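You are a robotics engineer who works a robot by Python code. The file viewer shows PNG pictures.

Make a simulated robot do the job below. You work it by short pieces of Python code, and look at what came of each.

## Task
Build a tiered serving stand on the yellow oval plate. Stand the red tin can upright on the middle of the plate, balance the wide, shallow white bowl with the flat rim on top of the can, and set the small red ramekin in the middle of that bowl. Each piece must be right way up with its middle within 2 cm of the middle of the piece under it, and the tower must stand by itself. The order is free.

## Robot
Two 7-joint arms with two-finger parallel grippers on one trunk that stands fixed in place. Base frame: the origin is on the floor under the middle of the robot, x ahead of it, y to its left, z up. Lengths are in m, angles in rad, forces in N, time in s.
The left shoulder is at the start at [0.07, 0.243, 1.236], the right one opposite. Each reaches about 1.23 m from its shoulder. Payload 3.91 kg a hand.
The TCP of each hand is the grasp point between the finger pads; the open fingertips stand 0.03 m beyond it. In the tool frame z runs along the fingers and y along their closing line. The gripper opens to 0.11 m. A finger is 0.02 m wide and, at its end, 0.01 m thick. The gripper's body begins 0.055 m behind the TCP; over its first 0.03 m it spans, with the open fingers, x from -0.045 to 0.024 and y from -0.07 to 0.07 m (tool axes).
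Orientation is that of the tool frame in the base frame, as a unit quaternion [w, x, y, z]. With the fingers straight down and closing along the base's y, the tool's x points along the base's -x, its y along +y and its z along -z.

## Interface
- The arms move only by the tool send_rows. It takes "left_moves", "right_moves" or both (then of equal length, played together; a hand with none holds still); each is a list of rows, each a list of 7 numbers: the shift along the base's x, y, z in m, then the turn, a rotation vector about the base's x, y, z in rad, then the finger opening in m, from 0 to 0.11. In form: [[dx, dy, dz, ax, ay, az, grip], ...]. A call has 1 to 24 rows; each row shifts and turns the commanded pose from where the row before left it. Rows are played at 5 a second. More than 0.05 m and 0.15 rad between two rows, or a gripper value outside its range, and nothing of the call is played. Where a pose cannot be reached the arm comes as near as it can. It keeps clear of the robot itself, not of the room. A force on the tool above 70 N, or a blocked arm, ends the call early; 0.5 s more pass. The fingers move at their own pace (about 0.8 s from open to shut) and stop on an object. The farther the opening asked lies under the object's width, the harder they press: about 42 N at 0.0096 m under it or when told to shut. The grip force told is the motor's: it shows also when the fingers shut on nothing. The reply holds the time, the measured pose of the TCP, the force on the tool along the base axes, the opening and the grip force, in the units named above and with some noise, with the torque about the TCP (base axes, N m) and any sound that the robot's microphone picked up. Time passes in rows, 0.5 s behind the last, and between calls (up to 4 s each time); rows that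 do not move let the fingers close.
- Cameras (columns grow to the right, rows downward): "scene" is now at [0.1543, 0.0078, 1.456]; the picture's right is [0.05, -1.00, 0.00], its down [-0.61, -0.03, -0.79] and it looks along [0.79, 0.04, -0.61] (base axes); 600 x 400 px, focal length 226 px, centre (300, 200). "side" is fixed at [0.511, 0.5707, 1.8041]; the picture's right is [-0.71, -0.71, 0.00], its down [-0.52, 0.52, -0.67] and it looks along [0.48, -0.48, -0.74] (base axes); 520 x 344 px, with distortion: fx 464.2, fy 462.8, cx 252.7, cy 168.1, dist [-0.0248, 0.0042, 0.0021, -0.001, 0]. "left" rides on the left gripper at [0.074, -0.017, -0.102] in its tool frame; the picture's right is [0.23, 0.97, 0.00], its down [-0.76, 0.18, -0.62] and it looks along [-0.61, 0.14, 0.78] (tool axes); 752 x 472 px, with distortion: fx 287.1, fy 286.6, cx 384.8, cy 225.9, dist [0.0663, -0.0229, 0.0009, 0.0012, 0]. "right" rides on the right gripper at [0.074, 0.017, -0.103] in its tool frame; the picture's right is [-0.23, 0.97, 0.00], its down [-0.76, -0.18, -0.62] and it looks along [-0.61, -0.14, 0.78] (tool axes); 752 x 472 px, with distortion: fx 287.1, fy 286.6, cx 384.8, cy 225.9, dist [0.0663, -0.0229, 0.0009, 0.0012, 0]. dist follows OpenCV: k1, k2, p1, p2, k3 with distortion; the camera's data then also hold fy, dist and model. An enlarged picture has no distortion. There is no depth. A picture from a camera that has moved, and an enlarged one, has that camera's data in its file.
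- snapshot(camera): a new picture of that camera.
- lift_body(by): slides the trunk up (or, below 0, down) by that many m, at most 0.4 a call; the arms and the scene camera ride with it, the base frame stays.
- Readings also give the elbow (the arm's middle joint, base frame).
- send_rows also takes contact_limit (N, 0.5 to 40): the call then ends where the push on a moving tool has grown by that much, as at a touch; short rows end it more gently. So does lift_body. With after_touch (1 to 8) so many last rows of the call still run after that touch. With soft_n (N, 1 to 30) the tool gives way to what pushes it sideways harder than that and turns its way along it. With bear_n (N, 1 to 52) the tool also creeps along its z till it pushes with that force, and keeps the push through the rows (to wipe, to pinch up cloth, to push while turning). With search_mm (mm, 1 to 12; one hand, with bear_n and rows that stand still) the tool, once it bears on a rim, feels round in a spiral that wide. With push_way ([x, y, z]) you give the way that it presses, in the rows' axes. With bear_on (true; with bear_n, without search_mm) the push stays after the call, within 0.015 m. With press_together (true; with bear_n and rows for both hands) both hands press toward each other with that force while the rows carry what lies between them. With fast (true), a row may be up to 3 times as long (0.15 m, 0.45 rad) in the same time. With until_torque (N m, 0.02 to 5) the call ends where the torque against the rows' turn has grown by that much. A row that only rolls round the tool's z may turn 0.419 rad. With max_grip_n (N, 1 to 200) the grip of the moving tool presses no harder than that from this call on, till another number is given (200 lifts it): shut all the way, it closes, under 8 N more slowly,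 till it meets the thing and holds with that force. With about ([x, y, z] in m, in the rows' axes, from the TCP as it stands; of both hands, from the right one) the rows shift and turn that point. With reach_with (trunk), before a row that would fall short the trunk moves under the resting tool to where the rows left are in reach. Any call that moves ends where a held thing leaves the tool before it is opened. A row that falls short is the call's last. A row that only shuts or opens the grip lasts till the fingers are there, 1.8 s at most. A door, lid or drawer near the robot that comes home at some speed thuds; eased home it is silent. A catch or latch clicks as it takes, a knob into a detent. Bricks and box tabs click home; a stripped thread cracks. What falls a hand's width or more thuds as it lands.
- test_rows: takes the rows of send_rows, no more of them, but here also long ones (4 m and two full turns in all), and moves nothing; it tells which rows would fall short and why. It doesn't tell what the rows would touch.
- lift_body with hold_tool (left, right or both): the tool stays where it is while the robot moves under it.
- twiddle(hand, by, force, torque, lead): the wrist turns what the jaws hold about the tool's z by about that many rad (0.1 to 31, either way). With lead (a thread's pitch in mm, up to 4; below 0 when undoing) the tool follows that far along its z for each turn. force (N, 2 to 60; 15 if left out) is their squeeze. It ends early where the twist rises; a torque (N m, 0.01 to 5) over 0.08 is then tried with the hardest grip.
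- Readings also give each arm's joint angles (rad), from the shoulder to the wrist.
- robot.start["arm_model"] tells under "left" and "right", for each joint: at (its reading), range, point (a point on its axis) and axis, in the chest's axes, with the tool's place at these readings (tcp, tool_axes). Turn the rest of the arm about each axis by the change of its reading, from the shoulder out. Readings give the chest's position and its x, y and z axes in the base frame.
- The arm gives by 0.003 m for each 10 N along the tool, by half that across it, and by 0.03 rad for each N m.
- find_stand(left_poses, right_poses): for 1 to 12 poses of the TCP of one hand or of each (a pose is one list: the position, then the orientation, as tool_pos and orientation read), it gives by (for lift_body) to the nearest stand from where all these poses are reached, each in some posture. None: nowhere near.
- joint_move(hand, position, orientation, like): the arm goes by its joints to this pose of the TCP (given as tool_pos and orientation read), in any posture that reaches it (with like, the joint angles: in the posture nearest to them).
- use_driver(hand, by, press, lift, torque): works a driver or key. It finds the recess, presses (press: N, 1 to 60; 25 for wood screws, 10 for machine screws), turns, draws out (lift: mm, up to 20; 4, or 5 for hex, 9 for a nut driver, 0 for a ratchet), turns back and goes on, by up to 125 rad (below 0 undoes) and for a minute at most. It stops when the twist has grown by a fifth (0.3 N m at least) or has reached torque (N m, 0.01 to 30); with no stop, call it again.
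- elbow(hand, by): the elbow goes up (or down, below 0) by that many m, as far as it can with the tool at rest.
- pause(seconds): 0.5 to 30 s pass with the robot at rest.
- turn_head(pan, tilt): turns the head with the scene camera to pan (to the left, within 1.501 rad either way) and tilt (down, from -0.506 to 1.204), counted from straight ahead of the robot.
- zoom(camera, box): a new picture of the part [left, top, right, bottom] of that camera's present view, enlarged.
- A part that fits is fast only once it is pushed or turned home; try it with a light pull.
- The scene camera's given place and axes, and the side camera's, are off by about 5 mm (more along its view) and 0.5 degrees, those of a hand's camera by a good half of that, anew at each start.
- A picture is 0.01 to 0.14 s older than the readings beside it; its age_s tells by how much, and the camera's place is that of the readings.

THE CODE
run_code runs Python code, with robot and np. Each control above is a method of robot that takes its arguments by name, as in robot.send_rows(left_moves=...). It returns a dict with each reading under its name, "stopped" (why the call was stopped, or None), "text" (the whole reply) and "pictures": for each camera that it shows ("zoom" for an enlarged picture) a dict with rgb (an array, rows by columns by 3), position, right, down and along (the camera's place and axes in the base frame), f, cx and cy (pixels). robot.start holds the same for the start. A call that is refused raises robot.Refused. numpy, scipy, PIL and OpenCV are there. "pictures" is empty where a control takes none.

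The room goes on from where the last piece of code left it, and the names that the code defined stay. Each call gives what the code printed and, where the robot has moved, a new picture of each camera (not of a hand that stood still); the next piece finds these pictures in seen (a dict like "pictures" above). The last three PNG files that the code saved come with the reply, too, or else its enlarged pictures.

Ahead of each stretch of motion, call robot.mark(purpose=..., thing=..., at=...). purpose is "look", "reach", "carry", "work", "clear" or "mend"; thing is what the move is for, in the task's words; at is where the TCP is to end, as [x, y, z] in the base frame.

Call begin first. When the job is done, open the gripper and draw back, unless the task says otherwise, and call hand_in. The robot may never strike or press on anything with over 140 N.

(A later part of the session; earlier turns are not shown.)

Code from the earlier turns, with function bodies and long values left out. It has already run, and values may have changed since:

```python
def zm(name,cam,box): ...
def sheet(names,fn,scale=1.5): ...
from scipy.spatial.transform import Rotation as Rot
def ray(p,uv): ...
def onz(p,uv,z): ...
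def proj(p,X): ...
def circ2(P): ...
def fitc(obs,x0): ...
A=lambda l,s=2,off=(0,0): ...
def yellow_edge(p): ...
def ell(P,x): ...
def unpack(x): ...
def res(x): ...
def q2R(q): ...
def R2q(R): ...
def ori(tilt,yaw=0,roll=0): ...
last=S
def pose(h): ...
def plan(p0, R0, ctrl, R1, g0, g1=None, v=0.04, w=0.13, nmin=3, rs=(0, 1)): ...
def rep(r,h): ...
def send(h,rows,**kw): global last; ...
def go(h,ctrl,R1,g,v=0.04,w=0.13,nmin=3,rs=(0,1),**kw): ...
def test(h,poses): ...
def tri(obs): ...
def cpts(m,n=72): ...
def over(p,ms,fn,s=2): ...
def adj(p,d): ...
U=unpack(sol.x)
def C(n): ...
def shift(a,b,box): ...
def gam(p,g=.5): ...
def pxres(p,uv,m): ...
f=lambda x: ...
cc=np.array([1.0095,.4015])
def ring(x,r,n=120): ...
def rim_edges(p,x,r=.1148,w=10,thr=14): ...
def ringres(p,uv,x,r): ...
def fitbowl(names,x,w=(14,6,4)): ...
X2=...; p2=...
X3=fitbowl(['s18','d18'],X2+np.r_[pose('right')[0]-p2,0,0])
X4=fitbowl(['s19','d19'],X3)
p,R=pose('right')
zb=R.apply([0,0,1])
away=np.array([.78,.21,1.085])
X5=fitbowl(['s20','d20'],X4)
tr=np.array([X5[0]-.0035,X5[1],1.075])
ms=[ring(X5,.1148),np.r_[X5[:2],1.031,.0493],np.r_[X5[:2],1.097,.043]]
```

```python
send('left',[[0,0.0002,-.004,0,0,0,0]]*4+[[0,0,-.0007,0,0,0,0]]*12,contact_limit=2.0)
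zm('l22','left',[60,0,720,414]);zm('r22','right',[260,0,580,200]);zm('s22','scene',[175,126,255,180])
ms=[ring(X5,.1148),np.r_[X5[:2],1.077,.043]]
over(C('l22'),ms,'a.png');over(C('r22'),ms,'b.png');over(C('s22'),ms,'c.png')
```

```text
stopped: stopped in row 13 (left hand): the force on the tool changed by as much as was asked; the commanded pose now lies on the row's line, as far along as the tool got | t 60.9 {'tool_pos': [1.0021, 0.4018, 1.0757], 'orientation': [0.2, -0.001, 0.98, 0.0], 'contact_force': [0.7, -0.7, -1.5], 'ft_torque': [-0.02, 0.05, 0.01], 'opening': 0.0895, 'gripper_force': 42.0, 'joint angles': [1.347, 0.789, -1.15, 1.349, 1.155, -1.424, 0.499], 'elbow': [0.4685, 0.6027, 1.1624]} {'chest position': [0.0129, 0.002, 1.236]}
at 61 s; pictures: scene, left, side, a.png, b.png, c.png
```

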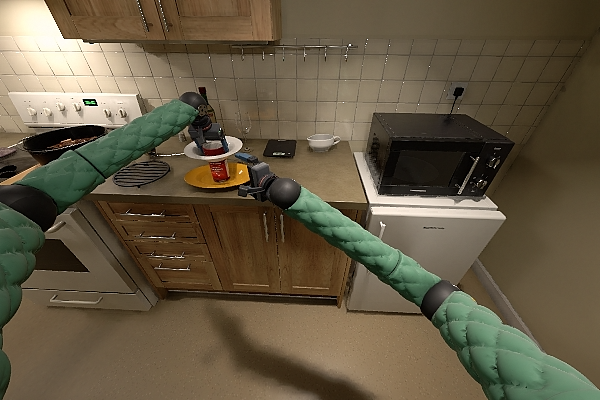

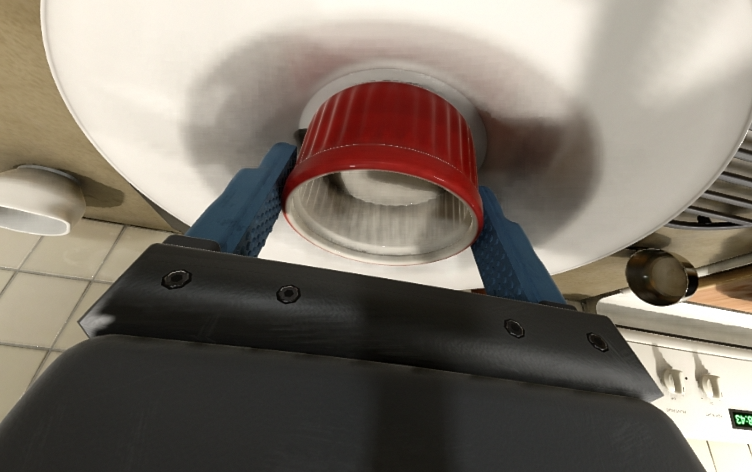

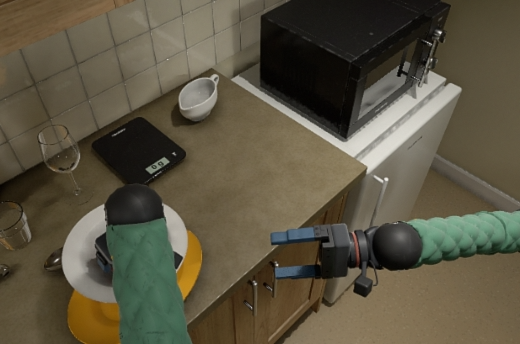

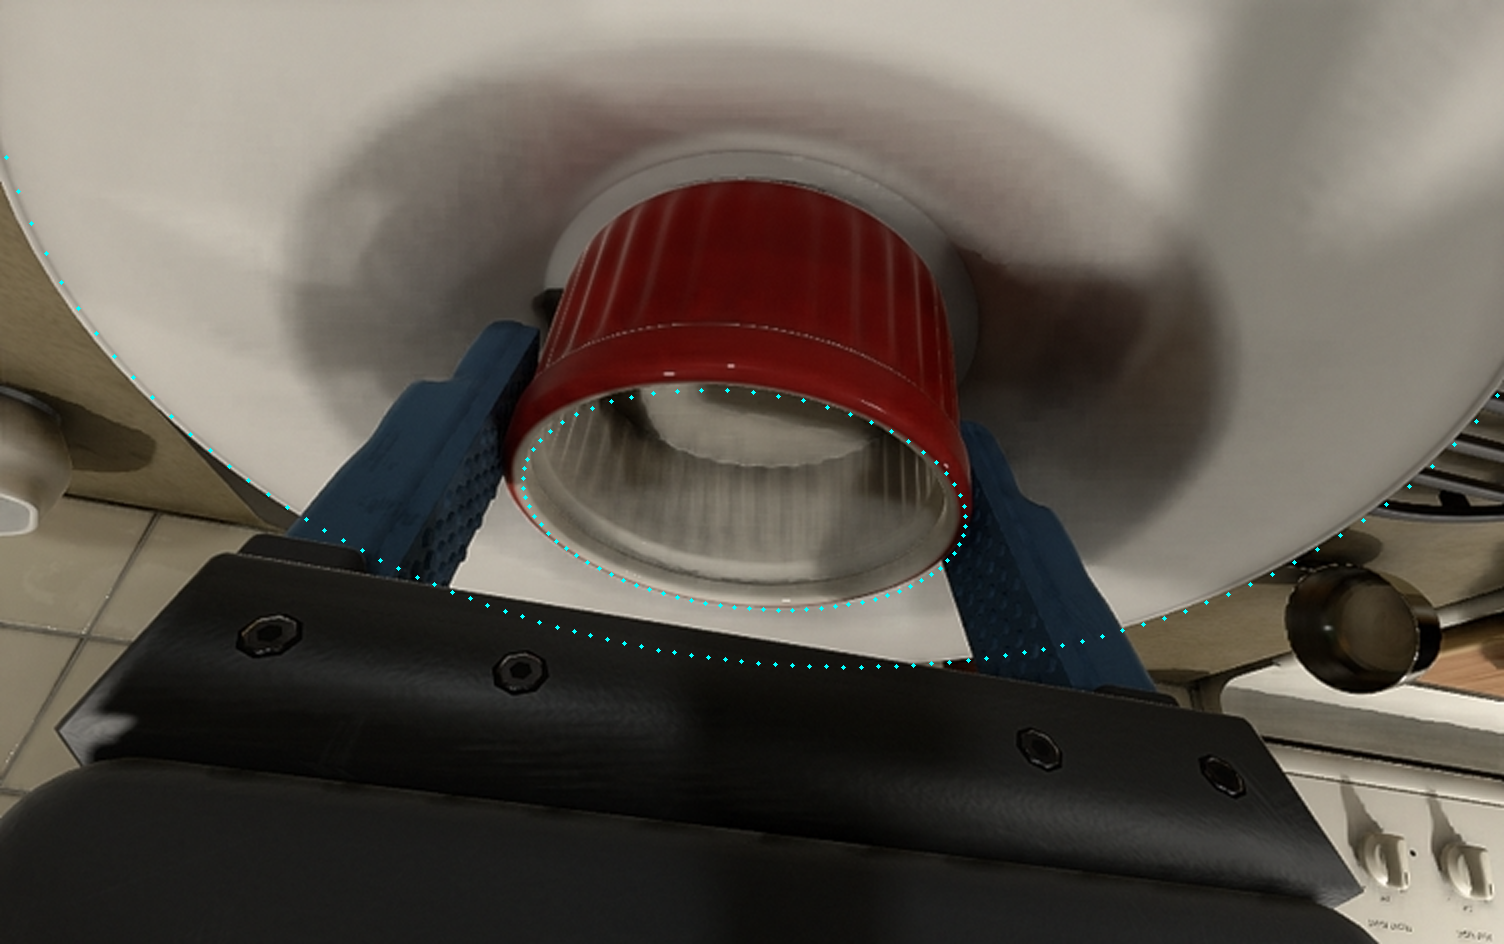

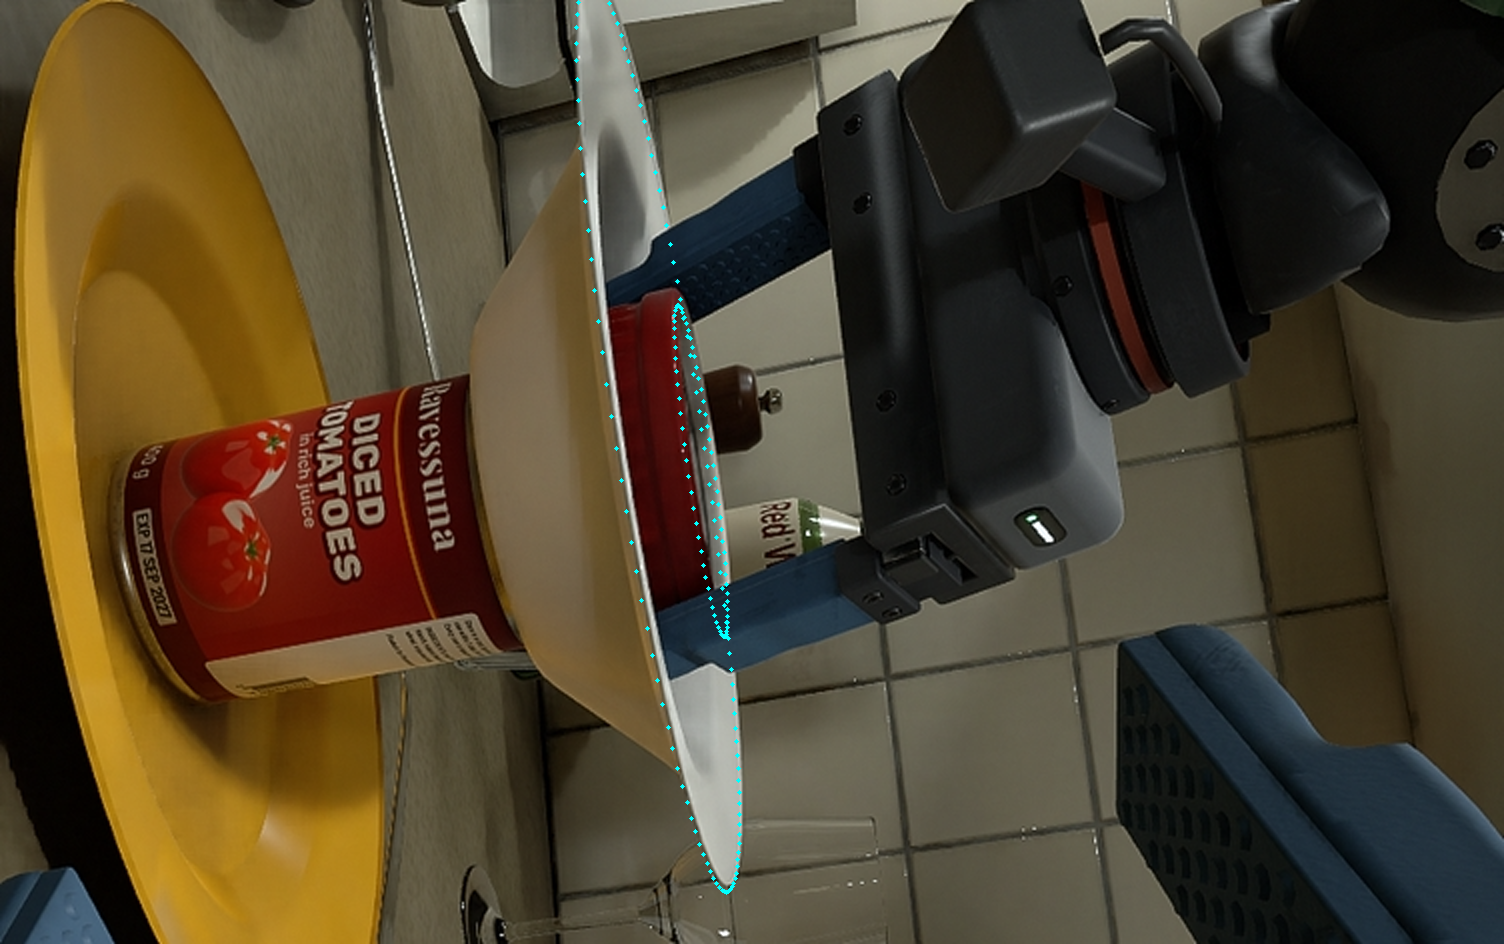

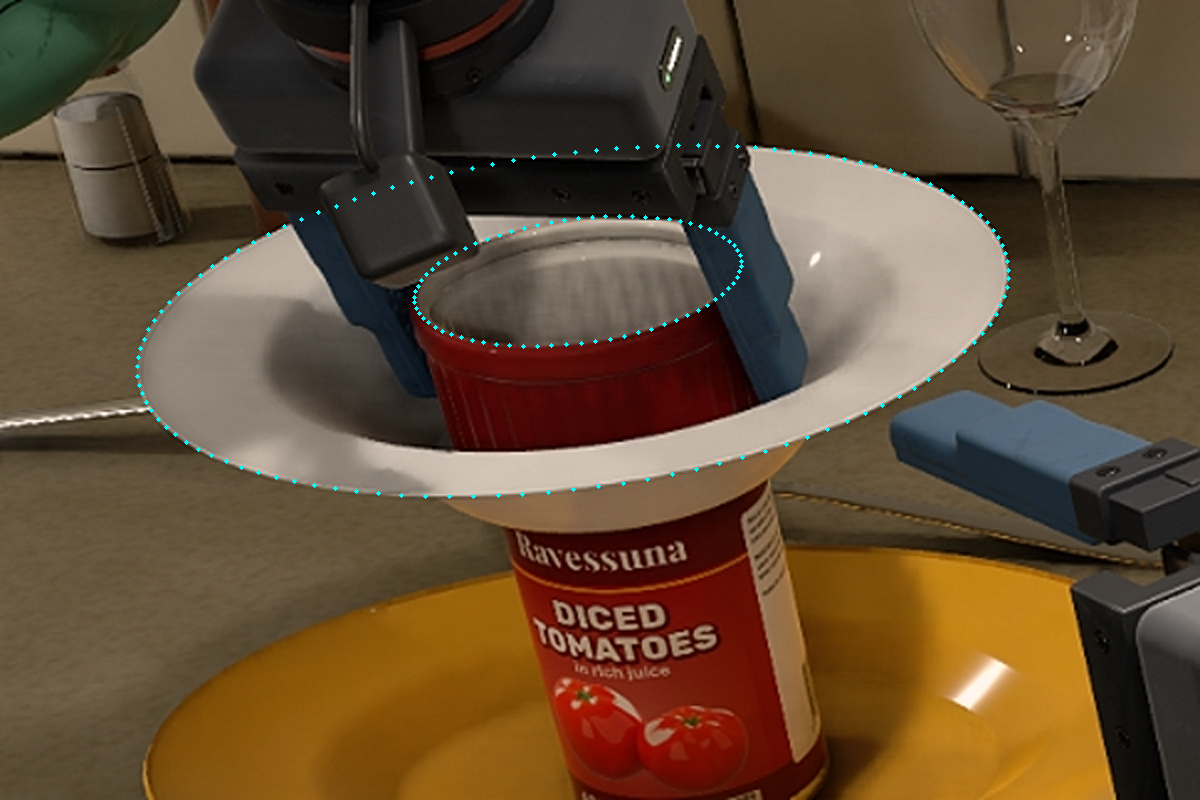

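```python
p,R=pose('left');end=np.array([.88,.56,1.21])
robot.mark(purpose='clear',thing='small red ramekin',at=end.tolist())
p1=p+[0,0,.013]
rows=[[0,0,0,0,0,0,.097],[0,0,0,0,0,0,.097],[0,0,.005,0,0,0,.097],[0,0,.008,0,0,0,.097]]
r2=plan(p1,R,[p1+[0,0,.09],p1+[0,0,.12],end],R,.11,v=.032);r2[0][6]=.097
send('left',rows+r2)
zm('d23','side',[45,180,215,344]);zm('s23','scene',[170,125,270,195]);zm('r23','right',[240,0,560,240])
X6=fitbowl(['s23','d23'],X5)
ms=[ring(X6,.1148),np.r_[X6[:2],1.077,.043],U['plate'],np.r_[cc,.916,.0373]]
over(C('d23'),ms,'a.png');over(C('s23'),ms,'b.png');over(C('r23'),[],'c.png')
```

```text
stopped: None | t 65.4 {'tool_pos': [0.8814, 0.5608, 1.2089], 'orientation': [0.2, -0.002, 0.98, -0.001], 'contact_force': [0.2, -0.3, 0.1], 'ft_torque': [0.0, 0.01, 0.03], 'opening': 0.1102, 'gripper_force': 0.0, 'joint angles': [1.414, 1.079, -1.044, 1.522, 1.311, -1.574, 0.377], 'elbow': [0.3536, 0.7065, 1.208]} {'chest position': [0.0127, 0.0058, 1.2347]}
bowl [1.0091 0.4019 1.0697] tilt deg [-0.0736  0.1069] [120, 95] med 0.19
at 65 s; pictures: scene, left, side, a.png, b.png, c.png
```

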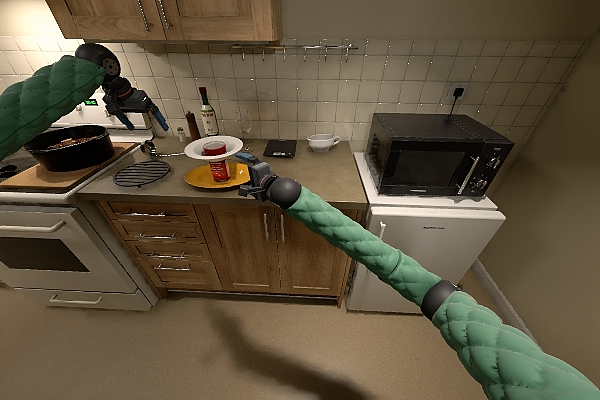

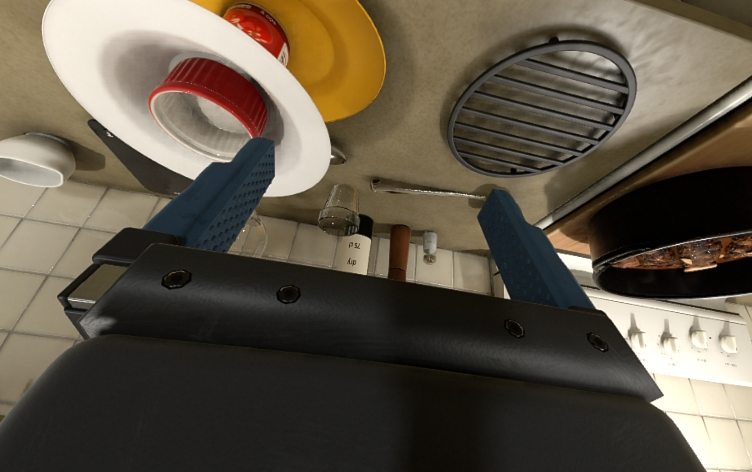

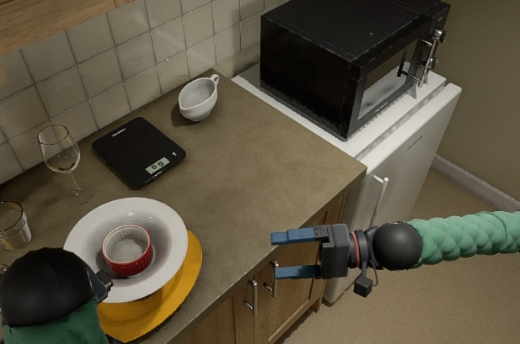

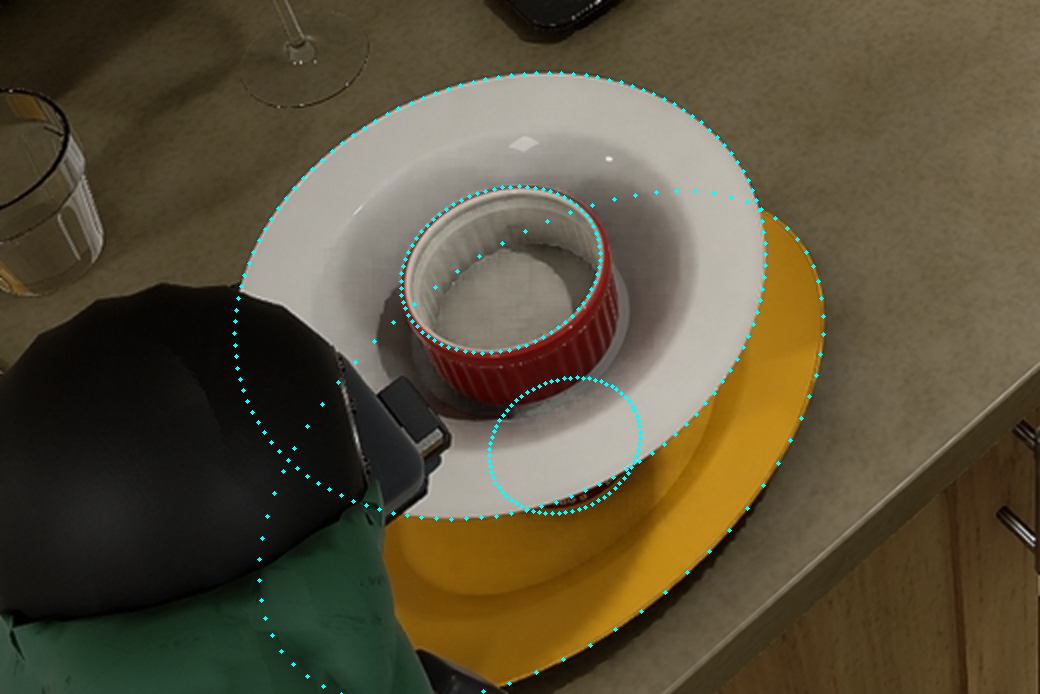

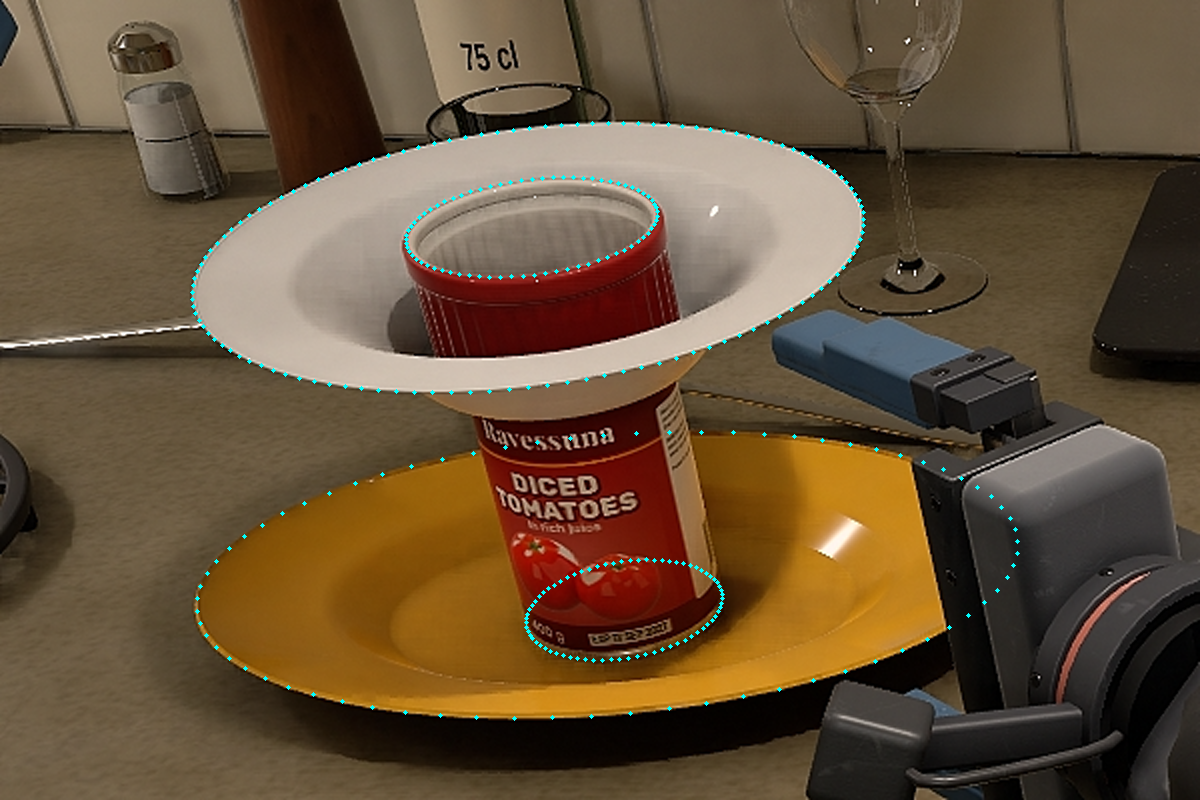

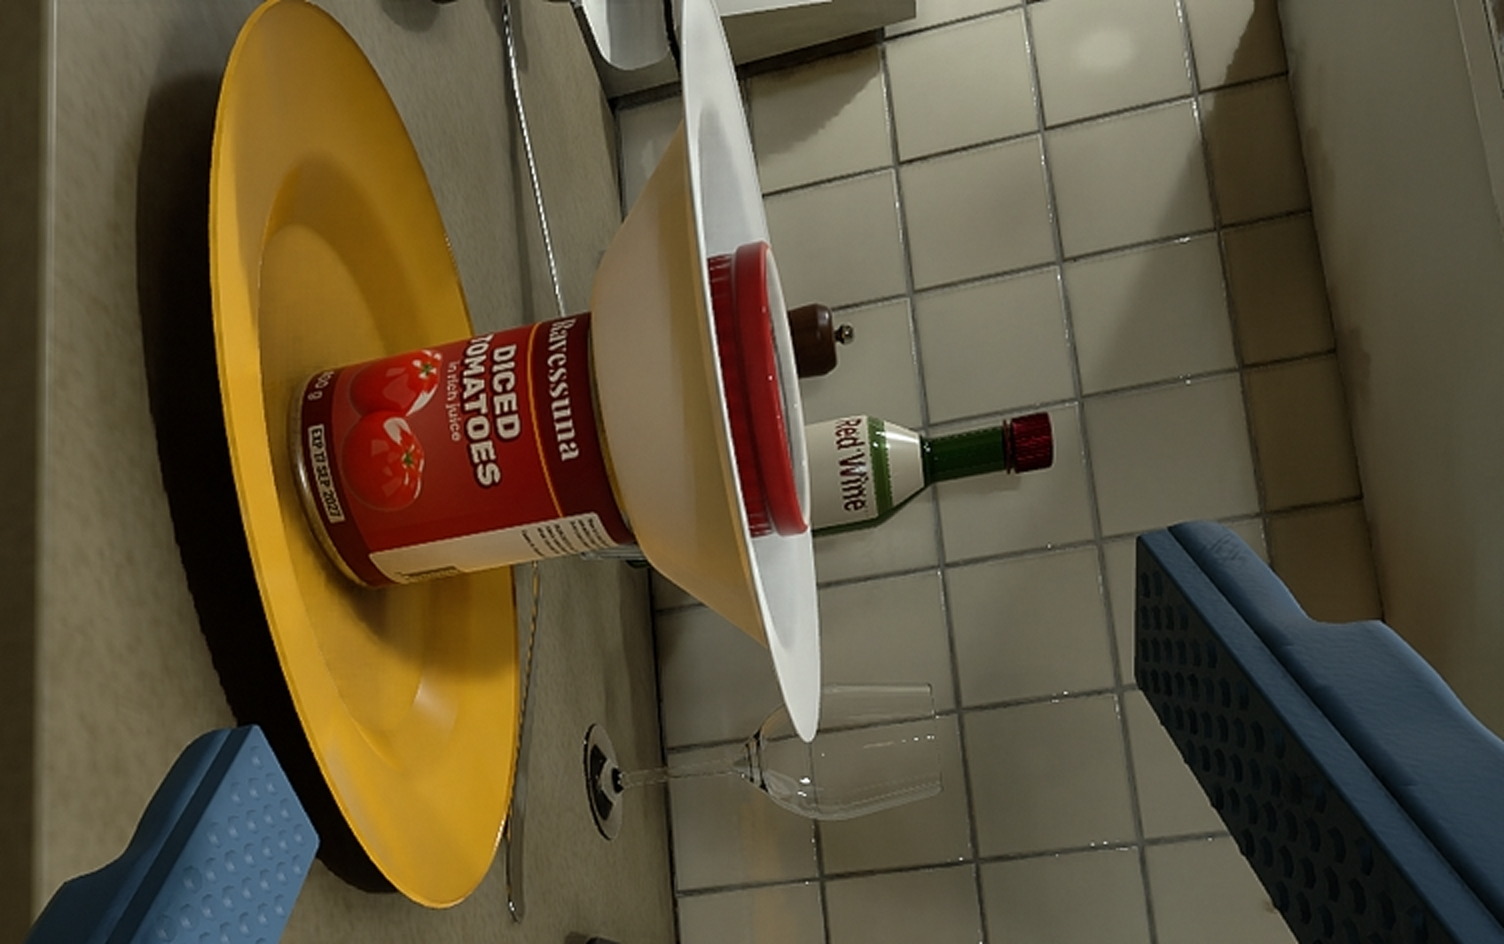

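Request:
hand_in()

```text
Handed in.
```

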